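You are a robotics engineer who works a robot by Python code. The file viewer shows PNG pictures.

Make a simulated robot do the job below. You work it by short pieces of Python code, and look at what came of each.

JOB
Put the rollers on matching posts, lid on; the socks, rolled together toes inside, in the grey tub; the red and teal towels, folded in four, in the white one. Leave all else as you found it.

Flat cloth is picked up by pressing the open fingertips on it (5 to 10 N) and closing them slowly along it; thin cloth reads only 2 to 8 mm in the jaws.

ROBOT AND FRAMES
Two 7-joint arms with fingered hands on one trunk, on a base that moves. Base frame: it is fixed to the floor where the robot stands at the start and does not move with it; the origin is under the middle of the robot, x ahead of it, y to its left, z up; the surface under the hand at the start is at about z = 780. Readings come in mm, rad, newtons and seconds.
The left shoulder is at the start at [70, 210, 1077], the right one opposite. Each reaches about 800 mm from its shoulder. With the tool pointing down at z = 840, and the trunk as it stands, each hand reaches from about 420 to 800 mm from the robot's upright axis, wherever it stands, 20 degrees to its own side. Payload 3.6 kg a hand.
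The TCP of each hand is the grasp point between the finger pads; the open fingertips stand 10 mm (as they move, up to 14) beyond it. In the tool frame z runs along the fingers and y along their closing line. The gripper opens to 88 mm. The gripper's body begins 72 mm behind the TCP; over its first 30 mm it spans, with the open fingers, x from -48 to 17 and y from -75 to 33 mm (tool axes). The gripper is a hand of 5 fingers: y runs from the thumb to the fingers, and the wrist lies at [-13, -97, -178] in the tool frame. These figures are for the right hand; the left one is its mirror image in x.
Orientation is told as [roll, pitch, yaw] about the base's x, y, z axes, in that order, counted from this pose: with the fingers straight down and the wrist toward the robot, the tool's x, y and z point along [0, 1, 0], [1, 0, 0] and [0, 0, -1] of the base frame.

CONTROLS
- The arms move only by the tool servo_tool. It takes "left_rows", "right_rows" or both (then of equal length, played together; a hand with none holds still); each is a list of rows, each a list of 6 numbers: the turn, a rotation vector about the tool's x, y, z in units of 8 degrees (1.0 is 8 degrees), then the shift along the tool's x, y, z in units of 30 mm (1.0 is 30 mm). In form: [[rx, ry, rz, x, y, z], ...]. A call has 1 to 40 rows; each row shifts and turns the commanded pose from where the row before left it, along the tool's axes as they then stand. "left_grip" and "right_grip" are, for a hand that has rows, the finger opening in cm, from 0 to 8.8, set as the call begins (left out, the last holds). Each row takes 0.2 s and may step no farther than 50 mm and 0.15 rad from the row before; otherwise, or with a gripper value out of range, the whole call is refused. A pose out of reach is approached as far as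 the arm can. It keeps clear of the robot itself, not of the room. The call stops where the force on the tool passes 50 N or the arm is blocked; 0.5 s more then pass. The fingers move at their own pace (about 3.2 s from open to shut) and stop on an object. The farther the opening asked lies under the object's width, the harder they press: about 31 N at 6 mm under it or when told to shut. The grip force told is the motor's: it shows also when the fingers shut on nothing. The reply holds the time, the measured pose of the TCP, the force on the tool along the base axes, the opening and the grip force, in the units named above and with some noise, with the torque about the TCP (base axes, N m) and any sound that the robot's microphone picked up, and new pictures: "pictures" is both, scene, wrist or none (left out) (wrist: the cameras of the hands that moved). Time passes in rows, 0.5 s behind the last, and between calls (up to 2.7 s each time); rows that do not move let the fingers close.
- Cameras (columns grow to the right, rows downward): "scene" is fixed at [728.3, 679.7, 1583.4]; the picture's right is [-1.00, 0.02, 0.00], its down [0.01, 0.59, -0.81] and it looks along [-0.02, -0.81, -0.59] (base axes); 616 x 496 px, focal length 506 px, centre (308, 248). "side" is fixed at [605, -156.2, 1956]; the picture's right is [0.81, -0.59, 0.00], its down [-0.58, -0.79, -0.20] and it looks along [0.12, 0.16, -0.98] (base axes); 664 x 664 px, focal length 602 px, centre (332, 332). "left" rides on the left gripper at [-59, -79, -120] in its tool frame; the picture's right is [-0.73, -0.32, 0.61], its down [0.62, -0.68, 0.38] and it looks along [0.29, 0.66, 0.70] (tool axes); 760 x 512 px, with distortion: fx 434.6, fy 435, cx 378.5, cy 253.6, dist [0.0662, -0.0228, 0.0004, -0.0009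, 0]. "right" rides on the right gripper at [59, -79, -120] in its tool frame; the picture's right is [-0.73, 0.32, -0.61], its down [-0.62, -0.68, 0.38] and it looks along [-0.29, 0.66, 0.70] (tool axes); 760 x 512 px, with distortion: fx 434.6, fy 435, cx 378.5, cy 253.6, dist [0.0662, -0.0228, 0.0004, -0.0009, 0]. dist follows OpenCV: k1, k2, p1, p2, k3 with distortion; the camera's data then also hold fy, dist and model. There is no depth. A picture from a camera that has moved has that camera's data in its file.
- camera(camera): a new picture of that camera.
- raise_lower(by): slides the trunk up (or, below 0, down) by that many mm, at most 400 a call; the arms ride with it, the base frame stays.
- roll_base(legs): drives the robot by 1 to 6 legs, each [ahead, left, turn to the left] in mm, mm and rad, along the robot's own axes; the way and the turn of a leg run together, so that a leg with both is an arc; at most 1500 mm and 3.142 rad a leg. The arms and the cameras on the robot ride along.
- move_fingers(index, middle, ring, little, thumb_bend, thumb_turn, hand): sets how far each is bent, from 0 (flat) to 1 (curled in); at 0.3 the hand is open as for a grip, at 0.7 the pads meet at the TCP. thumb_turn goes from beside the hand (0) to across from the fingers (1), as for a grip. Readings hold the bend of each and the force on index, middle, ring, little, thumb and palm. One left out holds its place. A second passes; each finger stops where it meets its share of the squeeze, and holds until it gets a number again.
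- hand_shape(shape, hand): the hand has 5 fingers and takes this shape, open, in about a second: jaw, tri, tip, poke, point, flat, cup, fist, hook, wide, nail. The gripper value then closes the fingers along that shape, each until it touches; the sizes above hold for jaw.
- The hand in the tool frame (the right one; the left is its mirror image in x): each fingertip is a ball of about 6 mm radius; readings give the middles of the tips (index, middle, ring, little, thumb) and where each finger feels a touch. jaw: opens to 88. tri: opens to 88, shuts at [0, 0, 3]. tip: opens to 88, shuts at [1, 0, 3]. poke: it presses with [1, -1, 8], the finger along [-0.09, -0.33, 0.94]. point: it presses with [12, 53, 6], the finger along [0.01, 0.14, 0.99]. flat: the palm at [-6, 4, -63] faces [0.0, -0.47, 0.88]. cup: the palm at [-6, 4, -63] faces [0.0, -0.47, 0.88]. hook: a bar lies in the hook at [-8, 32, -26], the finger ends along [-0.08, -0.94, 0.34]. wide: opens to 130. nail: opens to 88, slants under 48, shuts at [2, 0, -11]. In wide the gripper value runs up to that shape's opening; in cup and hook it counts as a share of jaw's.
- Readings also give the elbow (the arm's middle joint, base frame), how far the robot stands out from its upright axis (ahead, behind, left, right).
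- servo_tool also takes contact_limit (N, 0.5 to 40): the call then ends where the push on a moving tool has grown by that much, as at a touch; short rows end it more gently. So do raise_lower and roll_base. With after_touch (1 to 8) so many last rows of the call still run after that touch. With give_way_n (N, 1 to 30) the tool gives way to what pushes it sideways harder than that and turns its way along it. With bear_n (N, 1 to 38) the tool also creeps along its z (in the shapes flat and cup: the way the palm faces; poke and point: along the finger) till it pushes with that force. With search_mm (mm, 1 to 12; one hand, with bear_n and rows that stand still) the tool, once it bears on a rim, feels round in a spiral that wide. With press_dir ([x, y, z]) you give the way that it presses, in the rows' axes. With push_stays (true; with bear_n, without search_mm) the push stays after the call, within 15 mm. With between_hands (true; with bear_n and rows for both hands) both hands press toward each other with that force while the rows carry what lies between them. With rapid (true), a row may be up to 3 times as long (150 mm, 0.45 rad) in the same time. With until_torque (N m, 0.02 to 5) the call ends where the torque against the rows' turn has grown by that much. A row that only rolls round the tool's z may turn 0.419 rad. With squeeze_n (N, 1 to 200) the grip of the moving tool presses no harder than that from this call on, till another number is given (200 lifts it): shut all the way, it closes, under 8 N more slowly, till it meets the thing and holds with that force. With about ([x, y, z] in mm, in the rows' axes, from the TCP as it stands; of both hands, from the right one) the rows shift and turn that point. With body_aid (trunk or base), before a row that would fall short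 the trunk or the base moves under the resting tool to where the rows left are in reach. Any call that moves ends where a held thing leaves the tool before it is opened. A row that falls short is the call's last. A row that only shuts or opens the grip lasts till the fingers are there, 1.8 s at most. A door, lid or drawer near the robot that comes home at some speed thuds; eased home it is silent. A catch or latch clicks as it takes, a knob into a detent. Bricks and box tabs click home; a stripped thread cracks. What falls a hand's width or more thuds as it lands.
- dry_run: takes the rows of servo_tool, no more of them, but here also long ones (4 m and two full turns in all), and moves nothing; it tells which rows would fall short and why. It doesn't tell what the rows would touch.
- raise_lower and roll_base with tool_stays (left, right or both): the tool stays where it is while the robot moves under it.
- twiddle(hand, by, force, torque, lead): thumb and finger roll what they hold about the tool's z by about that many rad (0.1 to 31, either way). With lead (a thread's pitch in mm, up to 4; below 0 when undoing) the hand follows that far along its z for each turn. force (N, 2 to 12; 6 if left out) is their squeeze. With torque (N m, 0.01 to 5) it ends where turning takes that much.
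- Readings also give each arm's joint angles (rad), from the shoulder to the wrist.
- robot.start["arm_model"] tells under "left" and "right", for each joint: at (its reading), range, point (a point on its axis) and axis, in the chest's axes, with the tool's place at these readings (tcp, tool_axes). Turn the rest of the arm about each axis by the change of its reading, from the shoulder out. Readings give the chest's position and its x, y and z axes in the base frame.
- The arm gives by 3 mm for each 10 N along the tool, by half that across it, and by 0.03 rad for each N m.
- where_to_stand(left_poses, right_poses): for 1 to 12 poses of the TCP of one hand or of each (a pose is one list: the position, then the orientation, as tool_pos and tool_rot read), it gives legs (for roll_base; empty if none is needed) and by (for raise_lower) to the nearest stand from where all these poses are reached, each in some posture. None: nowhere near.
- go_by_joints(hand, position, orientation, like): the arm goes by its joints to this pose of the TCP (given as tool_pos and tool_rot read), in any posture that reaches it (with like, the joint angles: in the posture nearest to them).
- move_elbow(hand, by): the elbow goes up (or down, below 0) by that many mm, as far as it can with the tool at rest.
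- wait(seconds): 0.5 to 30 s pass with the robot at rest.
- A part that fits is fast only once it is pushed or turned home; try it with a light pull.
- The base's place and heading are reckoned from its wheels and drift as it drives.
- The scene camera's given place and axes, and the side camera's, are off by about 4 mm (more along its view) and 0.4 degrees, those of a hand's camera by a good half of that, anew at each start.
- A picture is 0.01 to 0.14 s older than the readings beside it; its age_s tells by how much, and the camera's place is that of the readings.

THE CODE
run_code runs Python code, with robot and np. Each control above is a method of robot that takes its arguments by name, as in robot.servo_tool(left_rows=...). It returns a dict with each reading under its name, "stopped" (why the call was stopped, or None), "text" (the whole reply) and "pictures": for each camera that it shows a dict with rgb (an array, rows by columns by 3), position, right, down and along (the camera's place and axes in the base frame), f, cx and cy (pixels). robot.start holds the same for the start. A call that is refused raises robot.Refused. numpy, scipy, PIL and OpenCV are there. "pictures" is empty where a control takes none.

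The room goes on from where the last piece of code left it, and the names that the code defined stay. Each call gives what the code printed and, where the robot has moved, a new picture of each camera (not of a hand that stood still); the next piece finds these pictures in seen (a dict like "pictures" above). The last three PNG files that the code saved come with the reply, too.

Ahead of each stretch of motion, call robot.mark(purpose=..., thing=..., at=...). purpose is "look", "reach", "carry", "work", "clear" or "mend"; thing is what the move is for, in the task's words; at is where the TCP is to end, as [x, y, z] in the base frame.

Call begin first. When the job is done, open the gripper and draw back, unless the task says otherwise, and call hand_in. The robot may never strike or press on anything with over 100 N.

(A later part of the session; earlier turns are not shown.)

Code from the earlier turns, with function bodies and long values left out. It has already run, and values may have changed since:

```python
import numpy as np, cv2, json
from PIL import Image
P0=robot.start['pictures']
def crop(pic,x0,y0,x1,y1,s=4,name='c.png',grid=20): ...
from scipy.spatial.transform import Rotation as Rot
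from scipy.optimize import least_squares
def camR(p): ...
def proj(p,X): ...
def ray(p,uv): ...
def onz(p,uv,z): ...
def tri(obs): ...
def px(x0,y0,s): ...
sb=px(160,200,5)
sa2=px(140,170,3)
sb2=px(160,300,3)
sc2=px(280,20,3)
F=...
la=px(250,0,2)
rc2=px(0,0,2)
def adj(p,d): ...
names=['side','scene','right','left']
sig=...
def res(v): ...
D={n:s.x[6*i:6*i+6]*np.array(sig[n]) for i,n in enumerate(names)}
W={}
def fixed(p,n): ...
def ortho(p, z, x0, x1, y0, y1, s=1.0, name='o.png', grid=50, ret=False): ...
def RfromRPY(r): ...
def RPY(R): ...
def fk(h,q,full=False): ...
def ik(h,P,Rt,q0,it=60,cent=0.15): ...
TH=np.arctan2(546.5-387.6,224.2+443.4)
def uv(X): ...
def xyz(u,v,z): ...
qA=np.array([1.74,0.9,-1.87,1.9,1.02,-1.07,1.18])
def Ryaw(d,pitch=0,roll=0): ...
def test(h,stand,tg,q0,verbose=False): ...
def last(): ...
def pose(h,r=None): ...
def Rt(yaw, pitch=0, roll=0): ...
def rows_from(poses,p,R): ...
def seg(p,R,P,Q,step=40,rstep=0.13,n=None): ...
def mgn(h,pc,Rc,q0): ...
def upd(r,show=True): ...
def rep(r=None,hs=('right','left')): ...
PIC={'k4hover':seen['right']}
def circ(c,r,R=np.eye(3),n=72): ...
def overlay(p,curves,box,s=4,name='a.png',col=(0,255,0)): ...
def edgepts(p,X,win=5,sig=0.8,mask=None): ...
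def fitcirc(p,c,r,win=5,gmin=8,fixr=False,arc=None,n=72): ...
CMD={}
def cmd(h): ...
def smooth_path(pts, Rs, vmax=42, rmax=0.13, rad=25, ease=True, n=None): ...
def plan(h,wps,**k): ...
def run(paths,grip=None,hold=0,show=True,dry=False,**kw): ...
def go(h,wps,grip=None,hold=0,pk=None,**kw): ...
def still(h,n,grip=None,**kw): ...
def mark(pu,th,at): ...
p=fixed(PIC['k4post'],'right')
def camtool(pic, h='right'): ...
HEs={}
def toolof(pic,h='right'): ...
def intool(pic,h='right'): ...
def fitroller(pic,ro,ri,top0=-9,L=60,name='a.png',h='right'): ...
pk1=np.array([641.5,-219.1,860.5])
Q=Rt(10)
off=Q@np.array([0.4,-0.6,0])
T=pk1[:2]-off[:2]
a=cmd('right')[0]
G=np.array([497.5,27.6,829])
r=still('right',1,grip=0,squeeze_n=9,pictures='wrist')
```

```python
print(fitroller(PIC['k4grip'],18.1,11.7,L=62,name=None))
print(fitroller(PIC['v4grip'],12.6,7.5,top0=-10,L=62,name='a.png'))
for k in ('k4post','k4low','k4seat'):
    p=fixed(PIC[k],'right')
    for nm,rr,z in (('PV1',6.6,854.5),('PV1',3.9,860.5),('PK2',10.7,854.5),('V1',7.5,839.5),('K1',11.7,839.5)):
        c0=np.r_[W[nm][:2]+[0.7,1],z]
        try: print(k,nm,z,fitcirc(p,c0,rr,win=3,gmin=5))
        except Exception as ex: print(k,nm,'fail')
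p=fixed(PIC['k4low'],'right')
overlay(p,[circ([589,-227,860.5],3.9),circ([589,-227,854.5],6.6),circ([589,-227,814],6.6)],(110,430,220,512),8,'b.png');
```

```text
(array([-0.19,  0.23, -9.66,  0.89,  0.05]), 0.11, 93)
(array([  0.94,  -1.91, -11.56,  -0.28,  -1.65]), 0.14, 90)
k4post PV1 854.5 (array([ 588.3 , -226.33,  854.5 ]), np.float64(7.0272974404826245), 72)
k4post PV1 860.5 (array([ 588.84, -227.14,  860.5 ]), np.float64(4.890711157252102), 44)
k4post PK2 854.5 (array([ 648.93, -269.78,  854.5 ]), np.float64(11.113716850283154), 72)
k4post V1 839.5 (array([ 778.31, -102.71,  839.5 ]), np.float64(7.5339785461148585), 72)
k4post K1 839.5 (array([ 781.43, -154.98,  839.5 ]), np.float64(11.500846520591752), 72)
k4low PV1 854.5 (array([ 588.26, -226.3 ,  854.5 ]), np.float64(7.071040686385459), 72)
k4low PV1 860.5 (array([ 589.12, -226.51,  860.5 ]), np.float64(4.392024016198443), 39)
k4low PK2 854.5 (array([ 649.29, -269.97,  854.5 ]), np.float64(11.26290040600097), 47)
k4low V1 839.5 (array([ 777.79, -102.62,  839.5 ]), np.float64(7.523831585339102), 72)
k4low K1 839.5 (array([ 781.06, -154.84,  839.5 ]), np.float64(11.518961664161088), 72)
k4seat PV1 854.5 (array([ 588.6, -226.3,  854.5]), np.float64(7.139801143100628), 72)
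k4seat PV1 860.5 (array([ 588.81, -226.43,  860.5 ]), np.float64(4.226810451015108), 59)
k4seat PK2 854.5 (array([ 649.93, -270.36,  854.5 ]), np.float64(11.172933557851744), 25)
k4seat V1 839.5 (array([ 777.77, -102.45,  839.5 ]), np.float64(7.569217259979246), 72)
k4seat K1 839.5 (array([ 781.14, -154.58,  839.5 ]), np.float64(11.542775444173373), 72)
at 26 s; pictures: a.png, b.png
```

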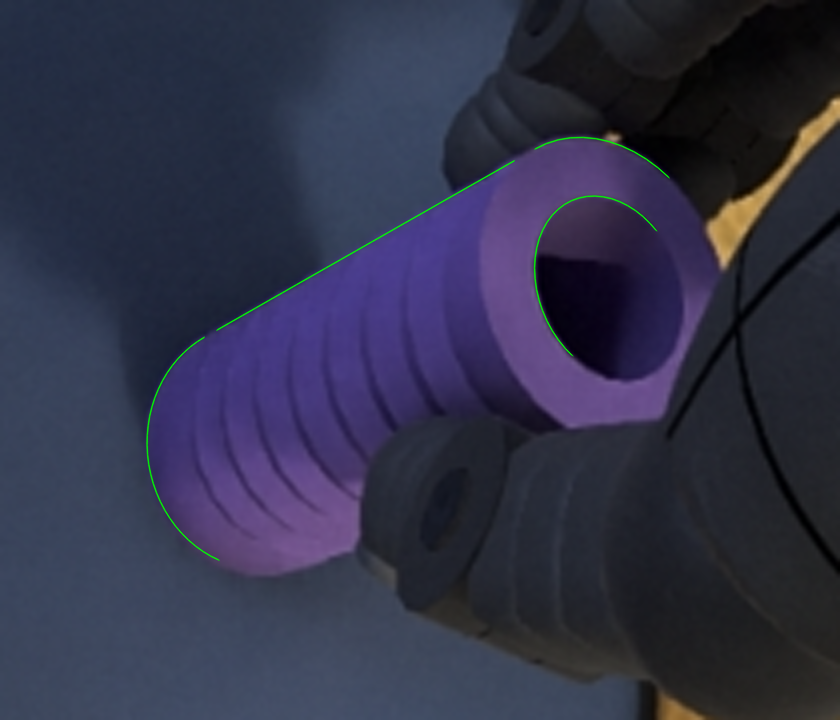

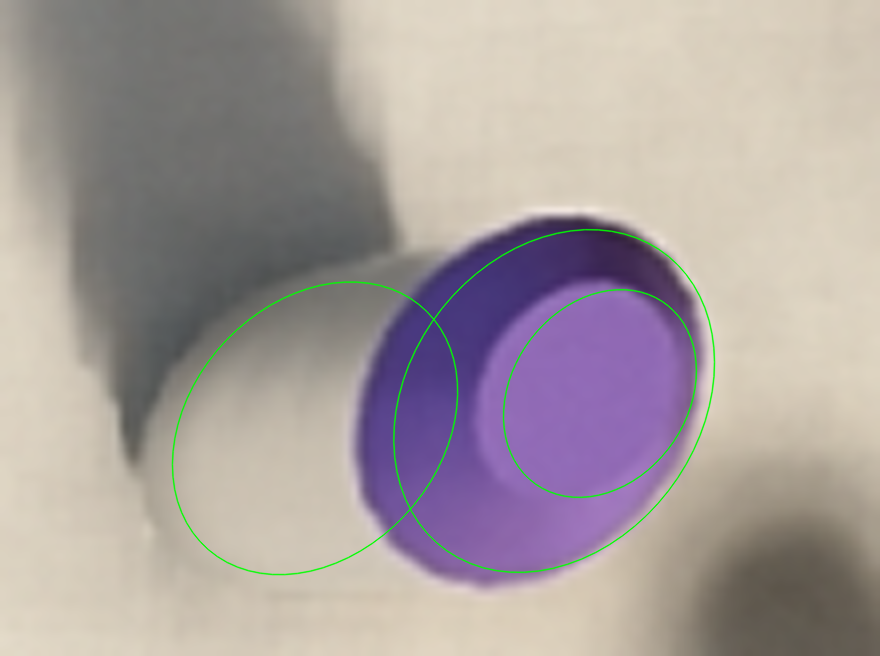

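```python
def place(post,ro,ri,Q,off0,thing,via=(),lift=75,zc=945,key=None,top0=-10):
    a,Ra=cmd('right'); T=np.array(post[:2])-(Q@np.r_[off0,0])[:2]
    mark('carry',thing,np.r_[T,866])
    r=go('right',[(a+[0,0,lift],Ra)]+list(via)+[(np.r_[T,zc],Q),(np.r_[T,921],Q)],pk=dict(rad=35,vmax=38),hold=1,pictures='wrist')
    pic=r['pictures']['right']
    if key: PIC[key]=pic
    v,m,n=fitroller(pic,ro,ri,top0=top0,L=62,name='a.png'); print('in hand',v,m,n)
    t,R=toolof(pic); b=t+R@np.r_[v[3:5],v[2]+62]; print('bottom',b,'err',b[:2]-post[:2])
    return b[:2]-np.array(post[:2]),v
def slide(err,limit=4):
    a,Q=cmd('right'); T=a[:2]-err
    r=run({'right':[(np.r_[T,z],Q) for z in (915,907,897,887,877,869,861)]},contact_limit=limit)
    return pose('right')[0][2]
pv1=np.array([588.4,-226.3])
err,v=place(pv1,12.6,7.5,Rt(5),[0,-1.5],'purple roller',key='v4low')
if np.linalg.norm(err)<3: print(slide(err))
```

```text
err right [-0.2  0.  -1. ] [-0.1 -0.1  0. ] rows 12
t 30.0 stopped None
  right uv [ 521.3 -356.2  920. ] rpyT [-0.1 -0.1  5. ] F [0.1, 0.3, -0.1] open 18.2 gf 6.4 ff [4.2, 1.7, 0.0, 0.1, 6.0, 0.1]
  >> ["right joints allow a turn about the tool's z of: [1.745, -1.396]"]
in hand [  0.89  -1.59 -11.96   0.8   -1.83] 0.16 92
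bottom [ 587.69 -225.43  869.89] err [-0.71  0.87]
  err right [-0.5 -0.3  8.9] [-0.  -0.3  0. ] rows 7
t 33.1 stopped stopped in row 7 (right hand): the force on the tool changed by as much as was asked; the commanded pose now lies on the row's line, as far along as the tool got
  right uv [ 521.4 -357.4  869.9] rpyT [-0.1 -0.3  5. ] F [-3.3, -0.8, 0.9] open 16.2 gf 8.8 ff [5.7, 8.0, 0.0, 0.1, 9.0, 0.0]
  >> ["right joints allow a turn about the tool's z of: [1.92, -1.396]", "stopped in row 7 (right hand): the force on the tool changed by as much as was asked; the commanded pose now lies on the row's line, as far along as the tool got"]
869.9
at 33 s; pictures: scene, right, side, a.png
```

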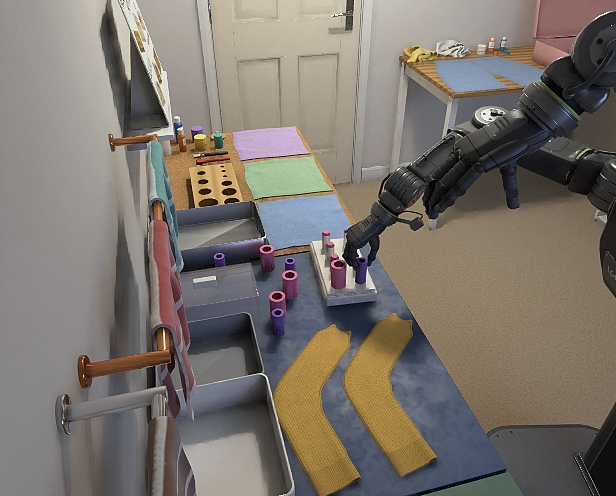

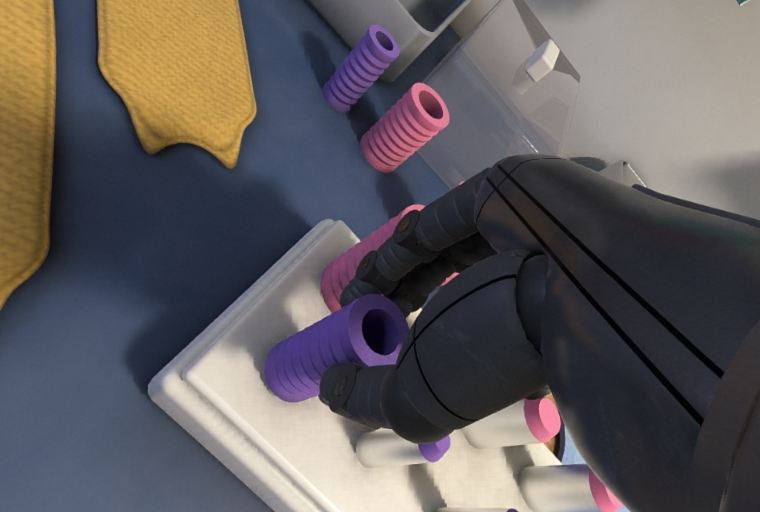

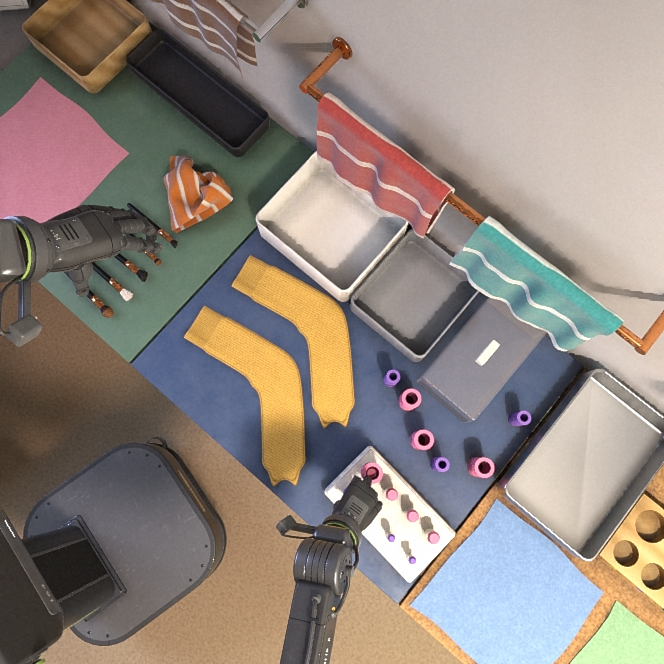

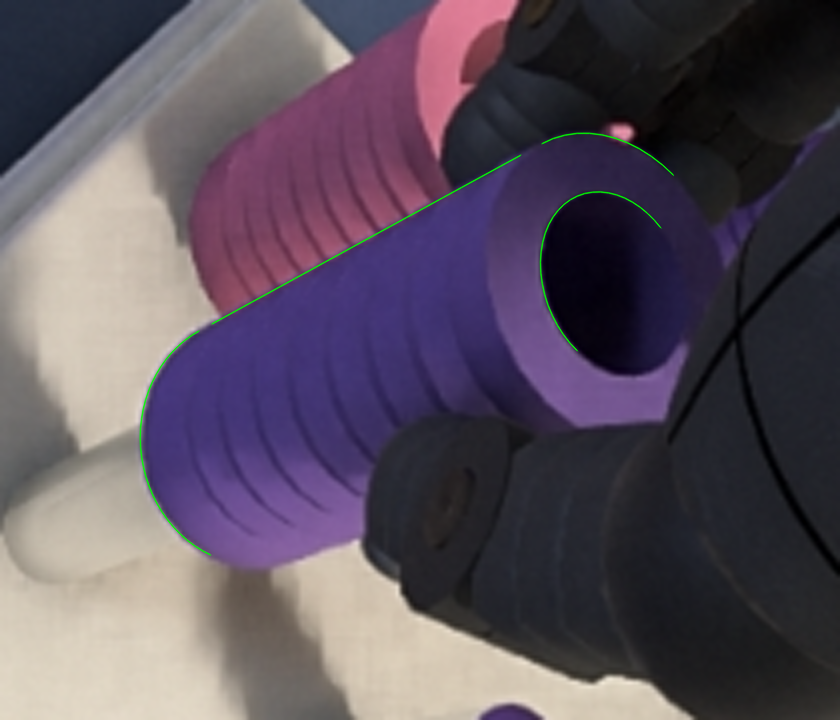

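```python
PIC['v4seat']=seen['right']
a,Q=cmd('right'); mark('clear','purple roller',a+[0,0,60])
r=run({'right':[(a+[-0.5,0,z],Q) for z in (3,6,10,22,42,60)]},grip=30,pictures='both')
s1=r['pictures']['side']
a_=P0['side']['rgb'][430:600,310:470]; b_=s1['rgb'][430:600,310:470]
Image.fromarray(cv2.resize(np.hstack([a_,b_]).astype(np.uint8),None,fx=4,fy=4,interpolation=cv2.INTER_CUBIC)).save('a.png')
PIC['v4up']=r['pictures']['right']
p=fixed(PIC['v4up'],'right')
for nm,c0,rr in (('PV1',np.r_[pv1,876],7.55),('PV2',np.r_[W['PV2'][:2]+[0.3,1.5],854.5],7.05),('PK3',np.r_[W['PK3'][:2]+[1,1],854.5],11.15)):
    try: print(nm,c0,fitcirc(p,c0,rr,win=5,gmin=5))
    except Exception as ex: print(nm,'fail')
```

```text
err right [ 0.9  0.4 -0.2] [-0.1  0.2  0. ] rows 6
t 34.9 stopped None
  right uv [ 521.9 -357.1  929.7] rpyT [-0.1 -0.1  5. ] F [-0.3, 0.6, -0.7] open 29.4 gf 0.1 ff [0.0, 0.0, 0.1, 0.1, 0.1, 0.1]
  >> ["right joints allow a turn about the tool's z of: [1.745, -1.222]"]
Traceback (most recent call last):
  File "code21", line 5, in <module>
    s1=r['pictures']['side']
       ~~~~~~~~~~~~~^^^^^^^^
KeyError: 'side'
at 35 s; pictures: scene, right, side
```

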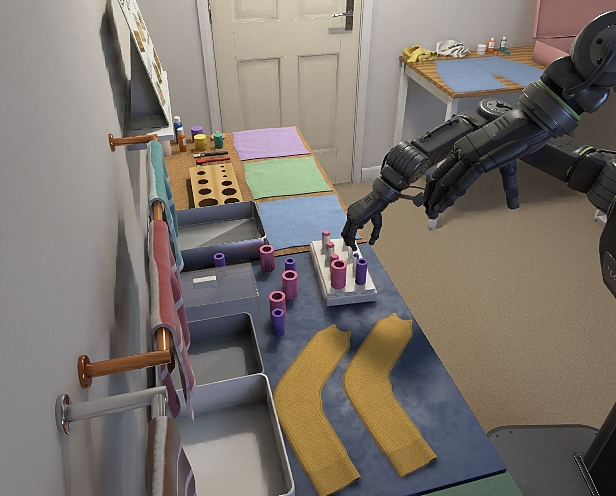

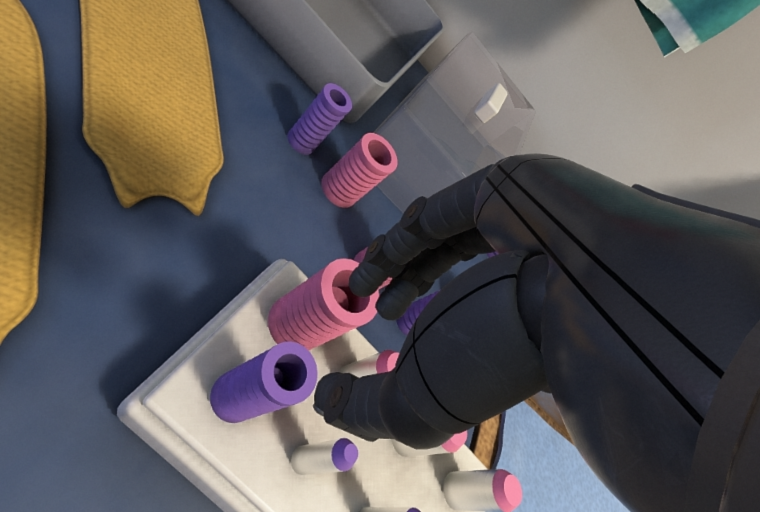

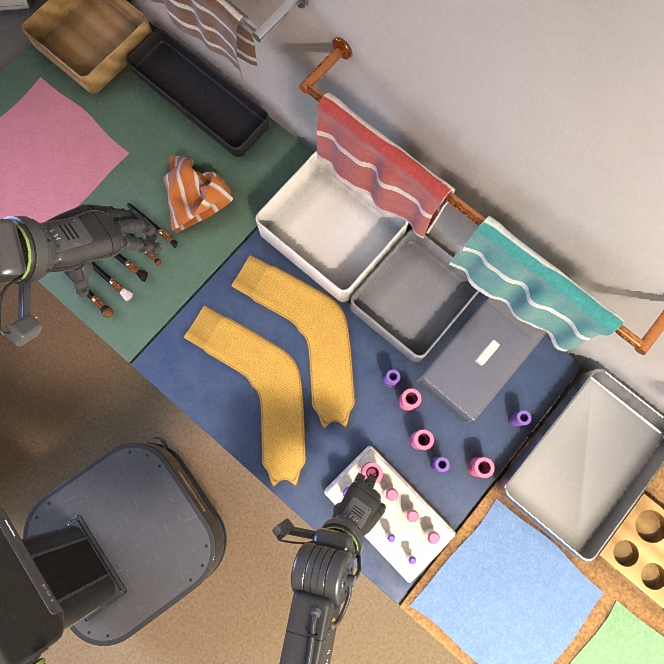

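```python
PIC['v4up']=seen['right']
p=fixed(PIC['v4up'],'right')
for nm,c0,rr in (('PV1',np.r_[pv1,876],7.55),('PV2',np.r_[W['PV2'][:2]+[0.3,1.5],854.5],7.05),('PK4',np.r_[W['PK4'][:2]+[1,1],854.5],11.15)):
    try: print(nm,c0,fitcirc(p,c0,rr,win=5,gmin=5))
    except Exception as ex: print(nm,'fail')
def avgpic(cam,n=6):
    ps=[robot.camera(camera=cam)['pictures'][cam] for i in range(n)]
    q=dict(ps[-1]); q['rgb']=np.mean([x['rgb'] for x in ps],0); return q
def stretch(im,lo=1,hi=99):
    im=im.astype(float); a,b=np.percentile(im,[lo,hi]); return np.clip((im-a)/(b-a)*255,0,255)
def crop2(pic,x0,y0,x1,y1,s,name,grid=20,lo=2,hi=95):
    im=pic['rgb'].astype(float).copy(); im[y0:y1,x0:x1]=stretch(im[y0:y1,x0:x1],lo,hi); crop(im,x0,y0,x1,y1,s,name,grid)
SD=avgpic('side'); RH=avgpic('right'); PIC['v4up']=RH
crop2(SD,400,280,570,440,6,'a.png',10)
crop2(RH,350,20,560,230,5,'b.png',10)
crop2(P0['right'],150,55,310,225,6,'c.png',10)
```

```text
PV1 [ 588.4 -226.3  876. ] (array([ 588.91, -227.  ,  876.  ]), np.float64(7.7164378591854375), 72)
PV2 [ 596.06 -277.03  854.5 ] (array([ 597.03, -277.99,  854.5 ]), np.float64(7.158321446774072), 59)
PK4 [ 663.8  -370.53  854.5 ] (array([ 665.87, -373.61,  854.5 ]), np.float64(11.465834053761647), 35)
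at 35 s; pictures: a.png, b.png, c.png
```

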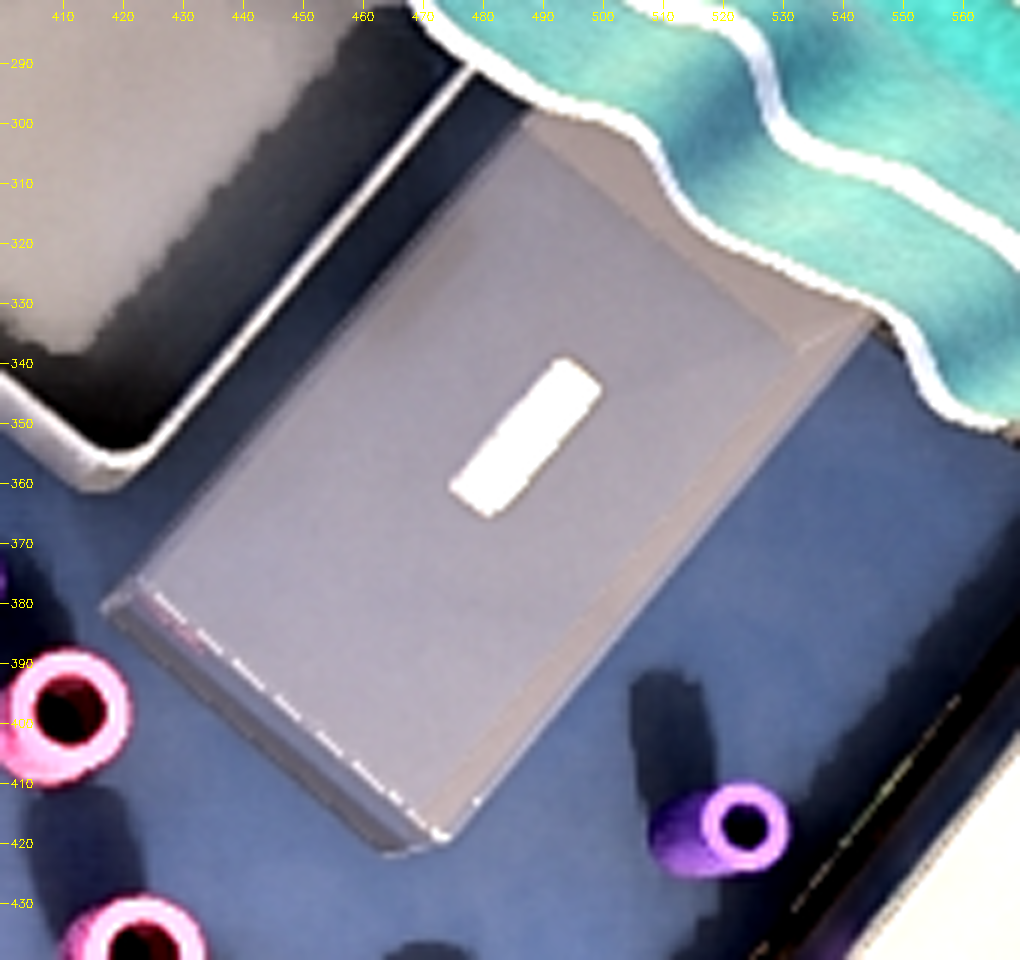

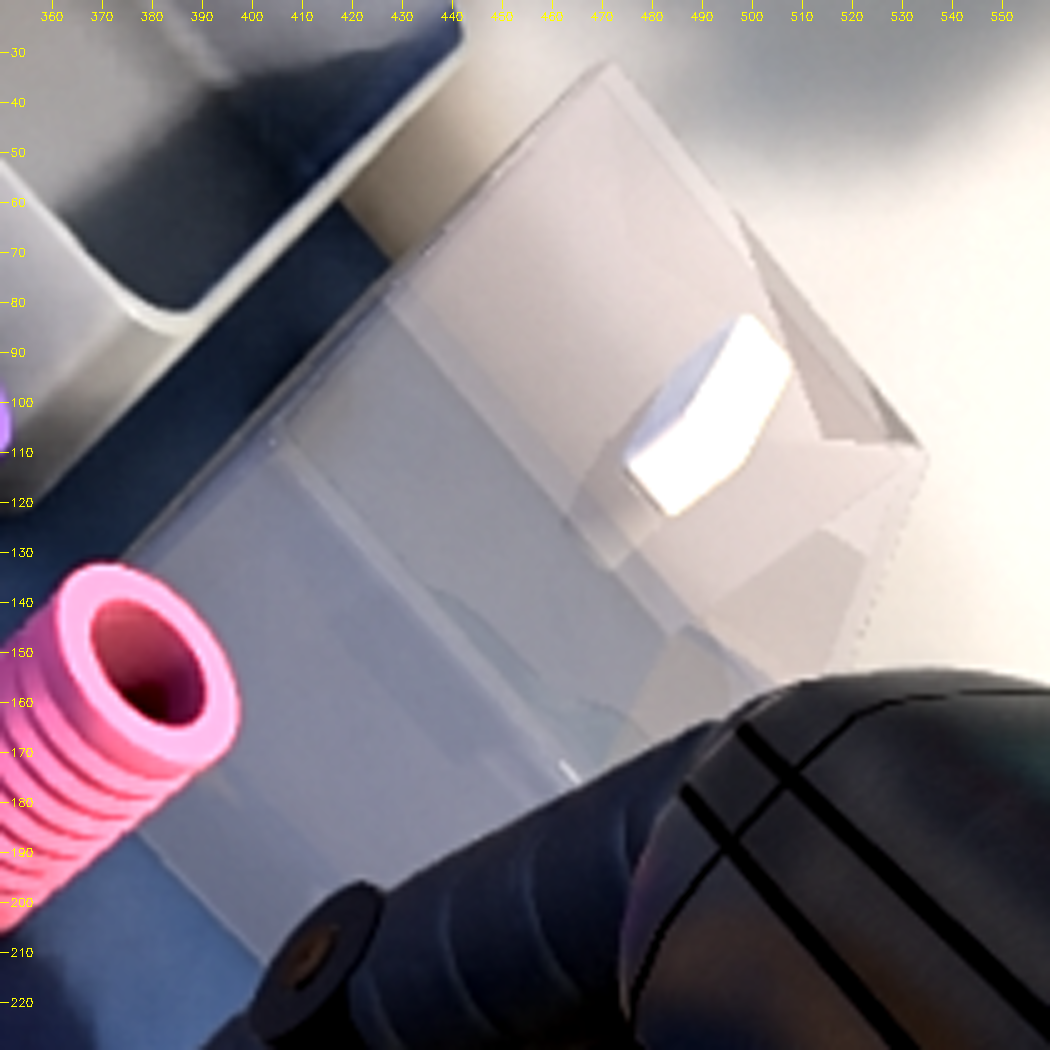

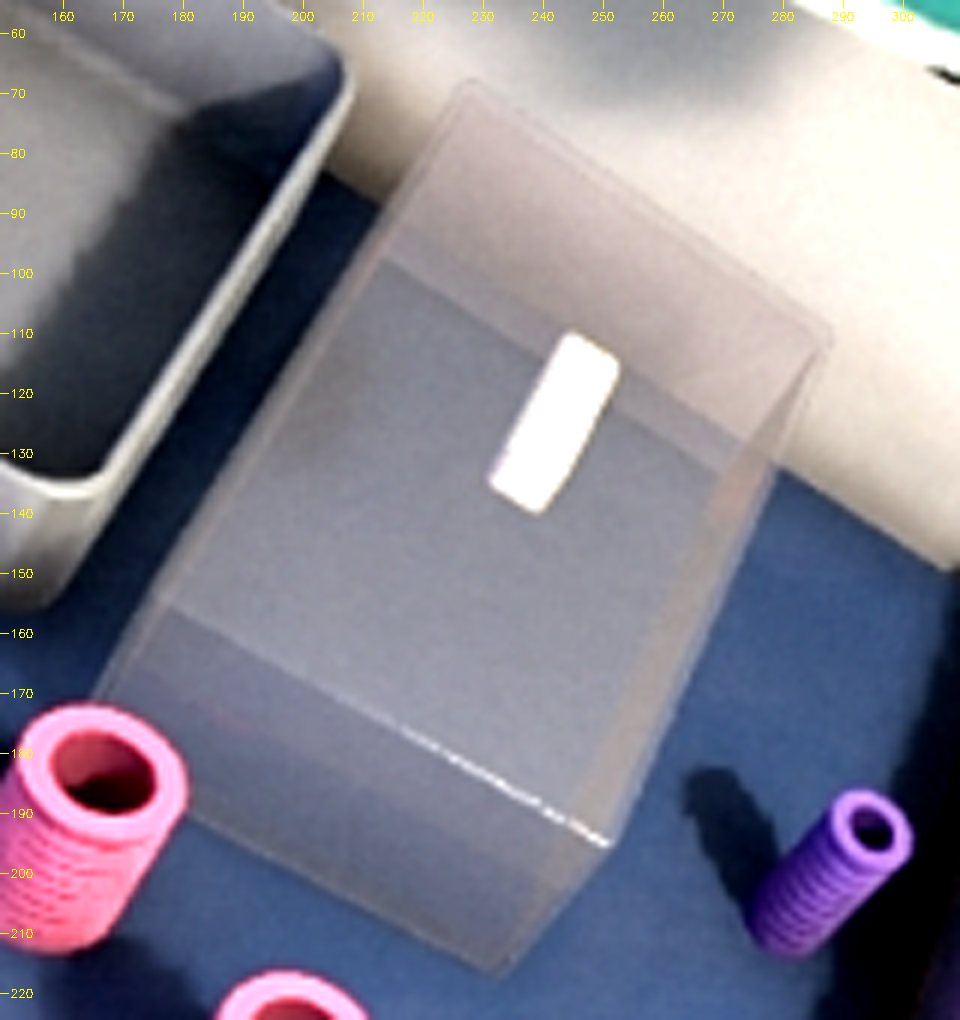

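```python
def rays(p,uvs):
    uvs=np.atleast_2d(uvs); x=(uvs[:,0]-p['cx'])/p['f']; y=(uvs[:,1]-p['cy'])/p.get('fy',p['f'])
    if 'dist' in p:
        k1,k2,p1,p2,k3=p['dist']; x0,y0=x,y
        for i in range(12):
            r2=x*x+y*y; d=1+k1*r2+k2*r2**2+k3*r2**3
            x,y=(x0-2*p1*x*y-p2*(r2+2*x*x))/d,(y0-p1*(r2+2*y*y)-2*p2*x*y)/d
    return np.c_[x,y,np.ones(len(x))]
PIC['start']=P0['right']
vis={'k4hover':['K4'],'k4post':['PK1','PK2','PV1','V1','K1'],'k4low':['PV1','PK2','V1','K1'],'k4seat':['PV1','V1','K1'],'v4seat':['V1','K1','PK3'],'v4up':['V1','K1','PV2','PK4'],'start':['V1','K1','K2','V2','K3','V3']}
RAD={'K':11.6,'V':7.55,'PK':11.15,'PV':7.05}
OBS=[]
for k,ns in vis.items():
    p=fixed(PIC[k],'right')
    for nm in ns:
        t=nm[:-1]; c0=np.r_[W[nm][:2]+([0.7,0.5] if nm!='K4' else 0),854.5 if t[0]=='P' else 839.5]
        c,rr,n=fitcirc(p,c0,RAD[t],win=5 if k!='start' else 2,gmin=5)
        e,g=edgepts(p,circ(c,rr),1.5); Pn=np.array([onz(p,x,c[2]) for x in e]); ok=(g>5)&(np.abs(np.linalg.norm(Pn-c,axis=1)-rr)<0.35)
        if t[0]=='P':  # drop the far side where the cone tip sticks out
            w=(p['position']-c)[:2]; w/=np.linalg.norm(w); ok&=((Pn-c)[:,:2]@w)>-0.55*rr
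        OBS.append((k,nm,rays(p,e[ok]))); print(k,nm,c,round(rr,2),ok.sum())
views=list(vis); rn=['V1','K1','K2','V2','K3','V3','K4']
def grid(g):
    e1=np.array([np.cos(g[2]),np.sin(g[2])]); e2=np.array([e1[1],-e1[0]])
    out={}
    for i in range(4):
        out['PK%d'%(i+1)]=np.r_[g[:2]+e2*g[3]*i,g[5]]; out['PV%d'%(i+1)]=np.r_[g[:2]+e2*g[3]*i-e1*g[4],g[5]]
    return out
def unpack(v):
    Dn={n:v[6*i:6*i+6]*np.array(sig[n]) for i,n in enumerate(names)}; k=24
    pv={n:v[k+6*i:k+6*i+6]*np.array([.5,.5,.5,.001,.001,.001]) for i,n in enumerate(views)}; k+=6*len(views)
    L=grid(v[k:k+6]); k+=6
    for i,n in enumerate(rn): L[n]=np.r_[v[k+2*i:k+2*i+2],v[k+2*len(rn)]]
    k+=2*len(rn)+1
    rad=dict(zip(['K','V','PK','PV'],v[k:k+4])); k+=4
    return Dn,pv,L,rad,v[k:].reshape(-1,3)
oth=['sAc1','sAc2','sBc2','sBt1','sBt2','sAt1','sAt2','V4']
def res(v):
    Dn,pv,L,rad,X=unpack(v); r=list(v[:24+6*len(views)])
    Cv={k:adj(PIC[k],Dn['right']+pv[k]) for k in views}; C={n:adj(P0[n],Dn[n]) for n in names}; C['right']=Cv['start']
    for k,nm,d in OBS:
        p=Cv[k]; dd=d@camR(p); c=L[nm]; s_=(c[2]-p['position'][2])/dd[:,2]; Pn=p['position']+dd*s_[:,None]
        r+=list((np.linalg.norm(Pn-c,axis=1)-rad[nm[:-1]])/(s_/435)/1.0)
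    for nm in L:
        for c,uv_ in F[nm].items():
            if c=='right' and nm[0]!='P': continue
            r+=list((proj(C[c],L[nm]+[0,0,(3 if nm[:2]=='PK' else 2) if nm[0]=='P' else 0])[0]-np.array(uv_))/(0.3 if nm[0]!='P' and c!='left' else 0.7))
    for nm,x in zip(oth,X):
        for c,uv_ in F[nm].items(): r+=list((proj(C[c],x)[0]-np.array(uv_))/0.8)
    return np.array(r)
v0=np.r_[np.concatenate([D[n]/np.array(sig[n]) for n in names]),np.zeros(6*len(views)),[641,-219.5,np.radians(8.4),51,53,854.5],np.concatenate([W[n][:2] for n in rn]),839.5,[11.6,7.55,11.15,7.05],np.concatenate([W[n] for n in oth])]
s=least_squares(res,v0,loss='soft_l1',f_scale=2,x_scale='jac')
Dn,pv,L,rad,X=unpack(s.x); print(s.cost,s.x[:24].reshape(4,6)); print({k:(x/[1,1,1,.001,.001,.001]).round(1) for k,x in pv.items()}); print(rad); k=24+6*len(views); print(s.x[k:k+6],np.degrees(s.x[k+2]))
for n in L: print(n,L[n],W[n])
print(X)
```

```text
k4hover K4 [461.64 185.14 839.5 ] 11.59 72
k4post PK1 [ 641.42 -218.63  854.5 ] 11.1 49
k4post PK2 [ 648.93 -269.78  854.5 ] 11.11 49
k4post PV1 [ 588.3  -226.33  854.5 ] 7.03 49
k4post V1 [ 778.31 -102.71  839.5 ] 7.53 72
k4post K1 [ 781.43 -154.98  839.5 ] 11.5 72
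k4low PV1 [ 588.26 -226.3   854.5 ] 7.07 49
k4low PK2 [ 649.46 -270.03  854.5 ] 11.39 40
k4low V1 [ 777.79 -102.62  839.5 ] 7.52 72
k4low K1 [ 781.06 -154.84  839.5 ] 11.52 72
k4seat PV1 [ 588.6 -226.3  854.5] 7.14 49
k4seat V1 [ 777.77 -102.45  839.5 ] 7.57 72
k4seat K1 [ 781.14 -154.58  839.5 ] 11.54 72
v4seat V1 [ 777.44 -102.64  839.5 ] 7.47 72
v4seat K1 [ 780.9  -154.76  839.5 ] 11.47 72
v4seat PK3 [ 658.99 -322.36  854.5 ] 11.3 36
v4up V1 [ 778.22 -102.7   839.5 ] 7.47 72
v4up K1 [ 781.53 -154.93  839.5 ] 11.51 72
v4up PV2 [ 597.02 -277.99  854.5 ] 7.16 47
v4up PK4 [ 665.88 -373.62  854.5 ] 11.48 33
start V1 [ 778.  -105.2  839.5] 7.34 72
start K1 [ 781.14 -157.36  839.5 ] 11.34 72
start K2 [ 753.85 -230.03  839.5 ] 11.34 72
start V2 [ 753.77 -284.9   839.5 ] 7.27 72
start K3 [ 811.99 -333.66  839.5 ] 11.25 72
start V3 [ 927.12 -306.89  839.5 ] 6.83 69
28.715432110101116 [[-0.39  0.02  0.21  0.12  0.42  0.28]
 [ 0.05 -0.38 -0.87  1.14 -0.18 -0.32]
 [ 0.3   0.69  0.84 -0.27  0.83 -0.48]
 [ 0.01  0.53 -0.85  0.46 -0.44 -0.23]]
{'k4hover': array([ 0. ,  0.1,  0.1,  0.1, -0. ,  0. ]), 'k4post': array([-0.1,  0.1, -0. ,  0.2, -0. , -0. ]), 'k4low': array([ 0.1, -0. , -0.1, -0.1, -0.1, -0.2]), 'k4seat': array([ 0. ,  0. , -0.1, -0. ,  0. , -0.1]), 'v4seat': array([ 0.1, -0.1,  0.1, -0.1, -0.1, -0. ]), 'v4up': array([-0.1,  0. ,  0.1,  0. ,  0.1, -0.4]), 'start': array([ 0. , -0.1, -0.1, -0.2,  0.4,  0.6])}
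{'K': np.float64(11.504194932612442), 'V': np.float64(7.49392018014645), 'PK': np.float64(10.956703921841251), 'PV': np.float64(6.945332986182777)}
[ 639.4  -219.42    0.14   50.84   52.91  857.38] 8.285728414575791
PK1 [ 639.4  -219.42  857.38] [ 640.68 -220.27  858.98]
PV1 [ 587.04 -227.05  857.38] [ 588.32 -227.99  856.67]
PK2 [ 646.73 -269.73  857.38] [ 648.04 -270.69  858.73]
PV2 [ 594.37 -277.35  857.38] [ 595.76 -278.53  857.26]
PK3 [ 654.06 -320.04  857.38] [ 655.47 -321.18  858.52]
PV3 [ 601.7  -327.66  857.38] [ 603.17 -328.73  856.75]
PK4 [ 661.38 -370.34  857.38] [ 662.8  -371.53  858.46]
PV4 [ 609.02 -377.97  857.38] [ 610.49 -379.05  857.05]
V1 [ 777.52 -103.65  839.12] [ 779.25 -104.37  837.99]
K1 [ 780.55 -155.93  839.12] [ 781.91 -156.92  836.88]
K2 [ 753.2  -228.91  839.12] [ 754.5  -229.88  838.09]
V2 [ 753.06 -283.7   839.12] [ 754.3  -284.24  838.34]
K3 [ 811.37 -332.36  839.12] [ 812.77 -333.08  838.28]
V3 [ 926.46 -305.46  839.12] [ 927.68 -306.71  838.08]
K4 [461.55 183.88 839.12] [462.39 185.3  837.51]
[[ 565.25  235.35  782.75]
 [ 498.05  205.4   783.85]
 [ 632.97  237.59  784.08]
 [ 618.95 -102.54  781.67]
 [ 654.42 -125.84  780.49]
 [ 477.43 -134.87  779.55]
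 [ 512.54 -159.02  778.95]
 [ 496.65   26.63  839.32]]
at 35 s; pictures: none, as the robot has not moved
```

```python
D.update(Dn); W.update(L); C0={n:fixed(P0[n],n) for n in names}; GRID=s.x[k:k+6].copy()
RADF={'K':11.5,'V':7.5,'PK':10.96,'PV':6.95}
c1=px(400,280,6); c2=px(350,20,5); c3=px(150,55,6)
Sd=fixed(SD,'side'); Rh=fixed(RH,'right')
lidobs=[('t',-1,-1,Sd,c1(449,842)),('t',-1,1,Sd,c1(135,575)),('b',-1,1,Sd,c1(98,608)),('b',-1,-1,Sd,c1(392,860)),
('t',1,1,Rh,c2(608,60)),('t',1,-1,Rh,c2(931,453)),('t',-1,1,Rh,c2(268,428)),
('t',1,1,C0['right'],c3(470,76)),('t',1,-1,C0['right'],c3(836,332)),('t',-1,-1,C0['right'],c3(613,847)),('b',-1,-1,C0['right'],c3(499,978)),('t',-1,1,C0['right'],c3(155,595)),
('t',-1,1,C0['scene'],sb(497,479)),('t',-1,-1,C0['scene'],sb(456,313)),('t',-1,1,C0['left'],la(888,169)),('t',1,1,C0['left'],la(610,103))]
def lidpt(v,t,a,b):
    e1=np.array([np.cos(v[2]),np.sin(v[2])]); e2=np.array([-e1[1],e1[0]])
    return np.r_[v[:2]+a*e1*v[3]/2+b*e2*v[4]/2,v[5] if t=='t' else v[6]]
f=lambda v:np.concatenate([proj(p,lidpt(v,t,a,b))[0]-np.array(u_) for t,a,b,p,u_ in lidobs])
s2=least_squares(f,[938,-172,0.23,225,120,863,778],loss='soft_l1'); LID=s2.x; print(LID,np.degrees(LID[2]),uv(np.r_[LID[:2],0]),s2.fun.round(1))
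for nm,o in {'kTbl':[(Sd,c1(563,356)),(Rh,c2(746,312)),(C0['right'],c3(570,330))],'kTbr':[(Sd,c1(603,387)),(Rh,c2(795,366)),(C0['right'],c3(621,363))],'kBfl':[(Sd,c1(448,487)),(Rh,c2(622,460)),(C0['right'],c3(488,483))],'kBfr':[(Sd,c1(490,519)),(Rh,c2(672,520)),(C0['right'],c3(538,516))]}.items():
    X_,e=tri(o); print(nm,uv(X_),e)
# tub rims
for nm,o in {'greyFR':[(Sd,c1(120,460)),(Rh,c2(180,320)),(C0['right'],c3(75,490))],'greyFL':[(C0['side'],sa2(637,400)),(C0['left'],la(635,415)),(C0['right'],rc2(57,122))],'whiteFR':[(C0['side'],sa2(612,362)),(C0['left'],la(602,418)),(C0['scene'],sb2(312,222))],'whiteFL':[(C0['side'],sa2(351,147)),(C0['left'],la(390,665)),(C0['scene'],sb2(402,572))],'whiteBR':[(C0['left'],la(435,321)),(C0['side'],sc2(385,603))],'greyBR':[(C0['left'],la(598,149)),(Rh,c2(462,35)),(C0['right'],c3(350,80))],'whiteBL':[(C0['left'],la(262,531)),(C0['side'],sc2(112,398))]}.items():
    X_,e=tri(o); print(nm,uv(X_),e)
for n in rn+['PK1','PK4','PV1','PV4']: print(n,uv(W[n]))
```

```text
[ 939.05 -170.7     0.22  220.56  121.13  858.21  779.89] 12.833276256448187 [ 874.  -383.5    0. ] [-0.5  0.2  0.   0.7  0.4  0.4 -0.3 -0.5  0.3 -1.1 -0.3  0.8  0.7  1.1 -0.5 -0.2 -0.  -0.2 -0.2  0.1  0.2  0.2 -0.8 -1.  -0.3  0.  -0.7 -0.3 -0.3  1.   0.2
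 -0.6]
kTbl [ 898.15 -376.7   878.2 ] [array([-0.1, -0.1]), array([0.2, 0.1]), array([-0. ,  0.1])]
kTbr [ 898.11 -391.73  878.75] [array([-0.1, -0. ]), array([0.1, 0.3]), array([-0. , -0.2])]
kBfl [ 848.29 -376.27  861.78] [array([-0. , -0.2]), array([0.5, 0.4]), array([-0.3, -0. ])]
kBfr [ 848.76 -391.61  861.13] [array([-0.3, -0.2]), array([0.2, 0.5]), array([ 0.2, -0.1])]
greyFR [ 793.21 -296.76  842.25] [array([0.6, 0.7]), array([-1.7, -1.2]), array([ 0.3, -0.3])]
greyFL [ 791.19 -128.95  841.58] [array([-0.9, -1.7]), array([ 1.3, -1.6]), array([0.1, 1.7])]
whiteFR [ 794.09 -107.69  862.56] [array([ 0.2, -0.1]), array([0.2, 1.2]), array([-0.4, -0.6])]
whiteFL [792.55 114.78 860.14] [array([-1.,  0.]), array([0.6, 0.4]), array([-1.7, -0.5])]
whiteBR [ 982.78 -110.52  855.16] [array([-0.1,  0. ]), array([0. , 0.1])]
greyBR [ 982.11 -297.69  835.9 ] [array([0.6, 0.1]), array([-0.1,  0.8]), array([-0.1, -1.1])]
whiteBL [975.01 117.06 861.36] [array([ 0.7, -0.3]), array([-0.3, -0.6])]
V1 [ 732.39 -280.87  839.12]
K1 [ 723.23 -332.43  839.12]
K2 [ 679.73 -397.09  839.12]
V2 [ 666.9  -450.36  839.12]
K3 [ 712.36 -511.2   839.12]
V3 [ 830.55 -511.68  839.12]
K4 [491.59  72.01 839.12]
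PK1 [ 571.22 -361.51  857.38]
PK4 [ 557.66 -513.42  857.38]
PV1 [ 518.52 -356.81  857.38]
PV4 [ 504.95 -508.71  857.38]
at 35 s; pictures: none, as the robot has not moved
```

```python
def Rtilt(yaw,t): return Ryaw(yaw)@Rot.from_euler('y',t,degrees=True).as_matrix()
print(Rtilt(90,-15)[:,2], Rtilt(90,15)[:,2])
tg=[('V1',(732,-281,830),Ryaw(0)),('V2',(667,-450,830),Ryaw(-10)),('V3',(831,-512,830),Ryaw(0)),('V3h',(831,-512,900),Ryaw(0)),('K1',(723,-332,830),Rtilt(80,-15)),('K2',(680,-397,830),Ryaw(25)),('K3',(712,-511,830),Ryaw(20)),
('PV2',(514,-407,945),Ryaw(5)),('PV4',(505,-509,945),Ryaw(5)),('PV3',(510,-458,866),Ryaw(5)),('PK2',(567,-412,945),Rtilt(25,-15)),('PK4',(558,-513,945),Ryaw(25))]
for st in [(90,-230,0,1077),(105,-230,0,1077),(105,-160,-13,1077),(120,-120,-13,1077),(120,-150,-13,1077),(100,-200,-6,1077)]:
    print(st,[(a,float(b),float(c)) for a,b,c in test('right',st,tg,qA)])
```

```text
[ 0.26 -0.   -0.97] [-0.26  0.   -0.97]
(90, -230, 0, 1077) [('V1', 0.38, 1.35), ('V2', 0.33, 1.8), ('V3', 0.59, 0.63), ('V3h', 0.5, 0.69), ('K1', 0.61, 1.24), ('K2', 0.62, 1.67), ('K3', 0.68, 1.45), ('PV2', 0.09, 2.42), ('PV4', 0.11, 2.4), ('PV3', 0.08, 2.44), ('PK2', 0.24, 2.25), ('PK4', 0.38, 2.12)]
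(105, -230, 0, 1077) [('V1', 0.37, 1.43), ('V2', 0.31, 1.87), ('V3', 0.62, 0.82), ('V3h', 0.5, 0.86), ('K1', 0.64, 1.34), ('K2', 0.61, 1.74), ('K3', 0.68, 1.53), ('PV2', 0.03, 2.48), ('PV4', 0.06, 2.45), ('PV3', 0.02, 2.49), ('PK2', 0.21, 2.31), ('PK4', 0.34, 2.17)]
(105, -160, -13, 1077) [('V1', 0.45, 1.22), ('V2', 0.44, 1.61), ('V3', -53.0, 0.45), ('V3h', -43.0, 0.45), ('K1', 0.47, 0.98), ('K2', 0.67, 1.46), ('K3', 0.65, 1.13), ('PV2', 0.23, 2.28), ('PV4', 0.32, 2.19), ('PV3', 0.26, 2.26), ('PK2', 0.37, 2.11), ('PK4', 0.45, 1.88)]
(120, -120, -13, 1077) [('V1', 0.47, 1.35), ('V2', 0.47, 1.65), ('V3', -47.0, 0.45), ('V3h', -37.0, 0.45), ('K1', 0.46, 1.06), ('K2', 0.68, 1.5), ('K3', 0.63, 1.13), ('PV2', 0.21, 2.3), ('PV4', 0.34, 2.16), ('PV3', 0.26, 2.25), ('PK2', 0.38, 2.14), ('PK4', 0.43, 1.84)]
(120, -150, -13, 1077) [('V1', 0.44, 1.33), ('V2', 0.43, 1.68), ('V3', -35.0, 0.45), ('V3h', -26.0, 0.45), ('K1', 0.5, 1.09), ('K2', 0.67, 1.54), ('K3', 0.66, 1.21), ('PV2', 0.18, 2.33), ('PV4', 0.29, 2.22), ('PV3', 0.22, 2.3), ('PK2', 0.35, 2.16), ('PK4', 0.44, 1.92)]
(100, -200, -6, 1077) [('V1', 0.41, 1.31), ('V2', 0.37, 1.74), ('V3', 0.16, 0.19), ('V3h', 0.33, 0.37), ('K1', 0.56, 1.16), ('K2', 0.65, 1.6), ('K3', 0.68, 1.34), ('PV2', 0.13, 2.38), ('PV4', 0.19, 2.33), ('PV3', 0.14, 2.37), ('PK2', 0.3, 2.2), ('PK4', 0.42, 2.03)]
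at 35 s; pictures: none, as the robot has not moved
```

```python
def leg_to(u0,v0,hd=0.0,r=None):
    x,y,th=(r or last())['robot x, y, heading']; tgt=xyz(u0,v0,0)[:2]; d=np.array([[np.cos(th),np.sin(th)],[-np.sin(th),np.cos(th)]])@(tgt-[x,y]); t=TH+hd-th
    Vm=np.eye(2) if abs(t)<1e-4 else np.array([[np.sin(t)/t,-(1-np.cos(t))/t],[(1-np.cos(t))/t,np.sin(t)/t]])
    a=np.linalg.solve(Vm,d); return [float(a[0]),float(a[1]),float(t)]
lg=leg_to(92,-230); print(lg)
mark('reach','purple roller',np.r_[W['V2'][:2],830])
r=upd(robot.roll_base(legs=[lg])); CMD.clear(); print(r['robot x, y, heading'],uv(np.r_[r['robot x, y, heading'][:2],0]),r['chest position'])
```

```text
[121.35696406990478, -217.59844122641414, 0.23566892728630254]
t 37.1 stopped None
  right uv [ 686.6 -466.4  929.2] rpyT [ 0.4  0.2 18.1] F [-0.6, 0.2, 0.1] open 29.4 gf 0.1 ff [0.0, 0.1, 0.0, 0.0, 0.1, 0.1]
  left uv [ 624.1  -67.8 1274.6] rpyT [ 0.1  0.2 -0.3] F [-0.4, 0.1, -0.5] open 87.8 gf 0.0 ff [0.1, 0.0, 0.1, 0.0, 0.0, 0.0]
[150.7, -206.7, 0.224] [  98.74 -235.98    0.  ] [152.8, -208.1, 1075.1]
at 37 s; pictures: scene, right, left, side
```

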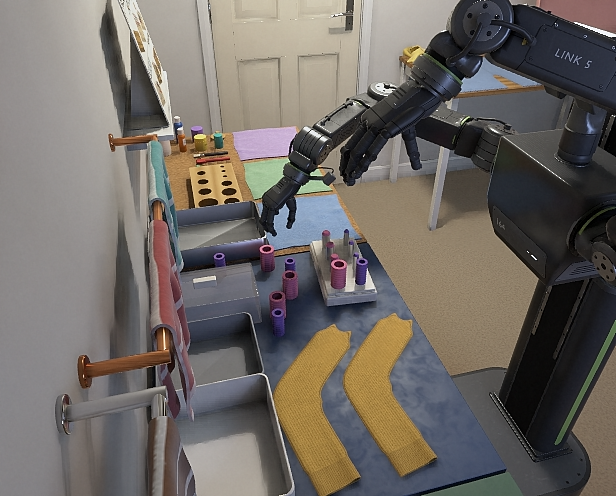

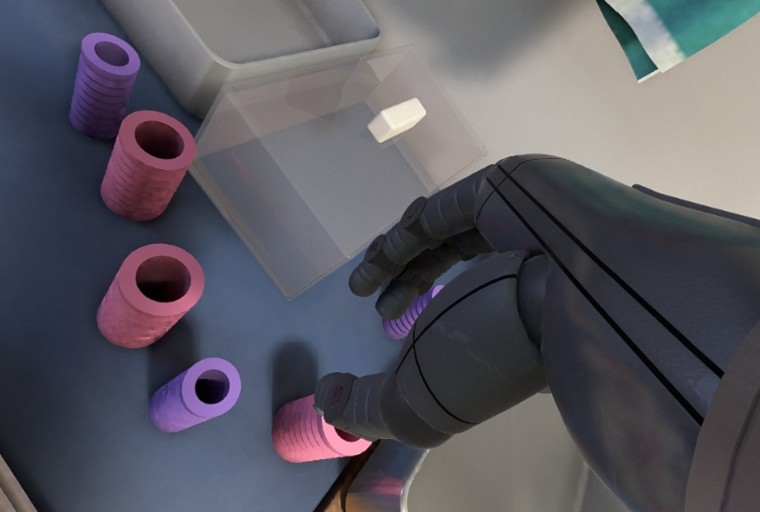

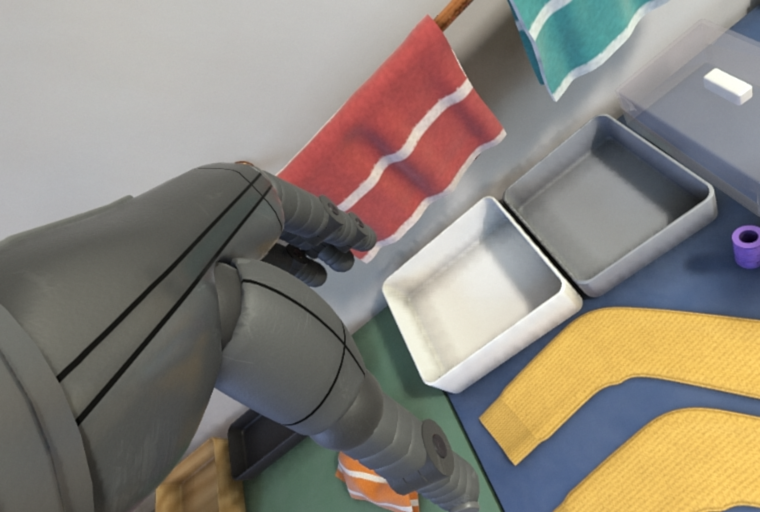

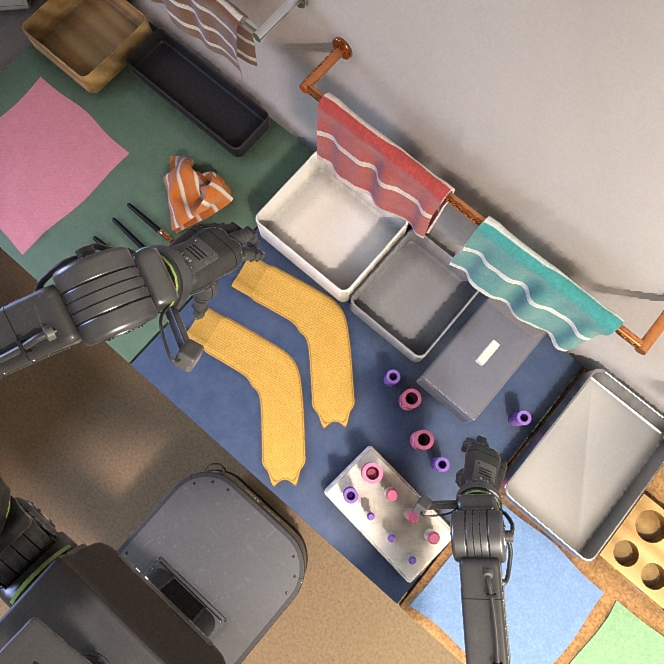

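```python
REG={'R':np.eye(3),'t':np.zeros(3)}
def pose(h,r=None):
    r=r or last(); return REG['R']@np.array(r[h+'_tool_pos'],float)+REG['t'],REG['R']@RfromRPY(r[h+'_tool_rot'])
def regd(q):
    q=dict(q); q['position']=REG['R']@q['position']+REG['t']; q['right'],q['down'],q['along']=camR(q)@REG['R'].T; return q
def fixed(p,n):
    q=adj(p,D[n]); return regd(q) if n in('right','left') else q
def toolof(pic,h='right'):
    q=regd(pic); o,M=HEs[h]; R=camR(q).T@M; return np.array(q['position'])-R@o,R
def rereg(meas,true,rot=True):
    A=np.array(meas)[:,:2]; B=np.array(true)[:,:2]; a=A-A.mean(0); b=B-B.mean(0)
    th=np.arctan2((a[:,0]*b[:,1]-a[:,1]*b[:,0]).sum(),(a*b).sum()) if rot else 0.
    Rz=Rot.from_euler('z',th).as_matrix(); t=np.r_[B.mean(0)-Rz[:2,:2]@A.mean(0),0]
    REG['R']=Rz@REG['R']; REG['t']=Rz@REG['t']+t
    for h in CMD:
        if CMD[h]: CMD[h]=(Rz@CMD[h][0]+t,Rz@CMD[h][1])
    print('rereg deg',round(np.degrees(th),2),'shift',(B.mean(0)-A.mean(0)).round(2),'res',(A@Rz[:2,:2].T+t[:2]-B).round(2).tolist())
PIC['s1']=seen['right']; PIC['s1L']=seen['left']; p=fixed(PIC['s1'],'right')
m=[]; ks=['V1','K1','K2','V2']
for nm,g in zip(ks,[(111,54),(159,139),(163,278),(212,387)]):
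    c,rr,n=fitcirc(p,onz(p,g,839.1),RADF[nm[0]],win=4); print(nm,c,W[nm],rr,n); m.append(c)
rereg(m,[W[k] for k in ks])
rep()
```

```text
V1 [ 780.43 -106.74  839.1 ] [ 777.52 -103.65  839.12] 7.639716664717547 72
K1 [ 783.31 -159.    839.1 ] [ 780.55 -155.93  839.12] 11.576791491041305 72
K2 [ 755.73 -231.76  839.1 ] [ 753.2  -228.91  839.12] 11.604280392808683 72
V2 [ 755.48 -286.63  839.1 ] [ 753.06 -283.7   839.12] 7.609155673721516 72
rereg deg 0.17 shift [-2.65  2.98] res [[-0.01, -0.07], [0.0, -0.04], [-0.03, 0.1], [0.03, 0.02]]
t 37.1 stopped None
  right uv [ 684.9 -463.   929.2] rpyT [ 0.4  0.2 18.3] F [-0.6, 0.2, 0.1] open 29.4 gf 0.1 ff [0.0, 0.1, 0.0, 0.0, 0.1, 0.1]
  left uv [ 621.3  -64.6 1274.6] rpyT [ 0.1  0.2 -0.1] F [-0.4, 0.1, -0.5] open 87.8 gf 0.0 ff [0.1, 0.0, 0.1, 0.0, 0.0, 0.0]
at 37 s; pictures: none, as the robot has not moved
```

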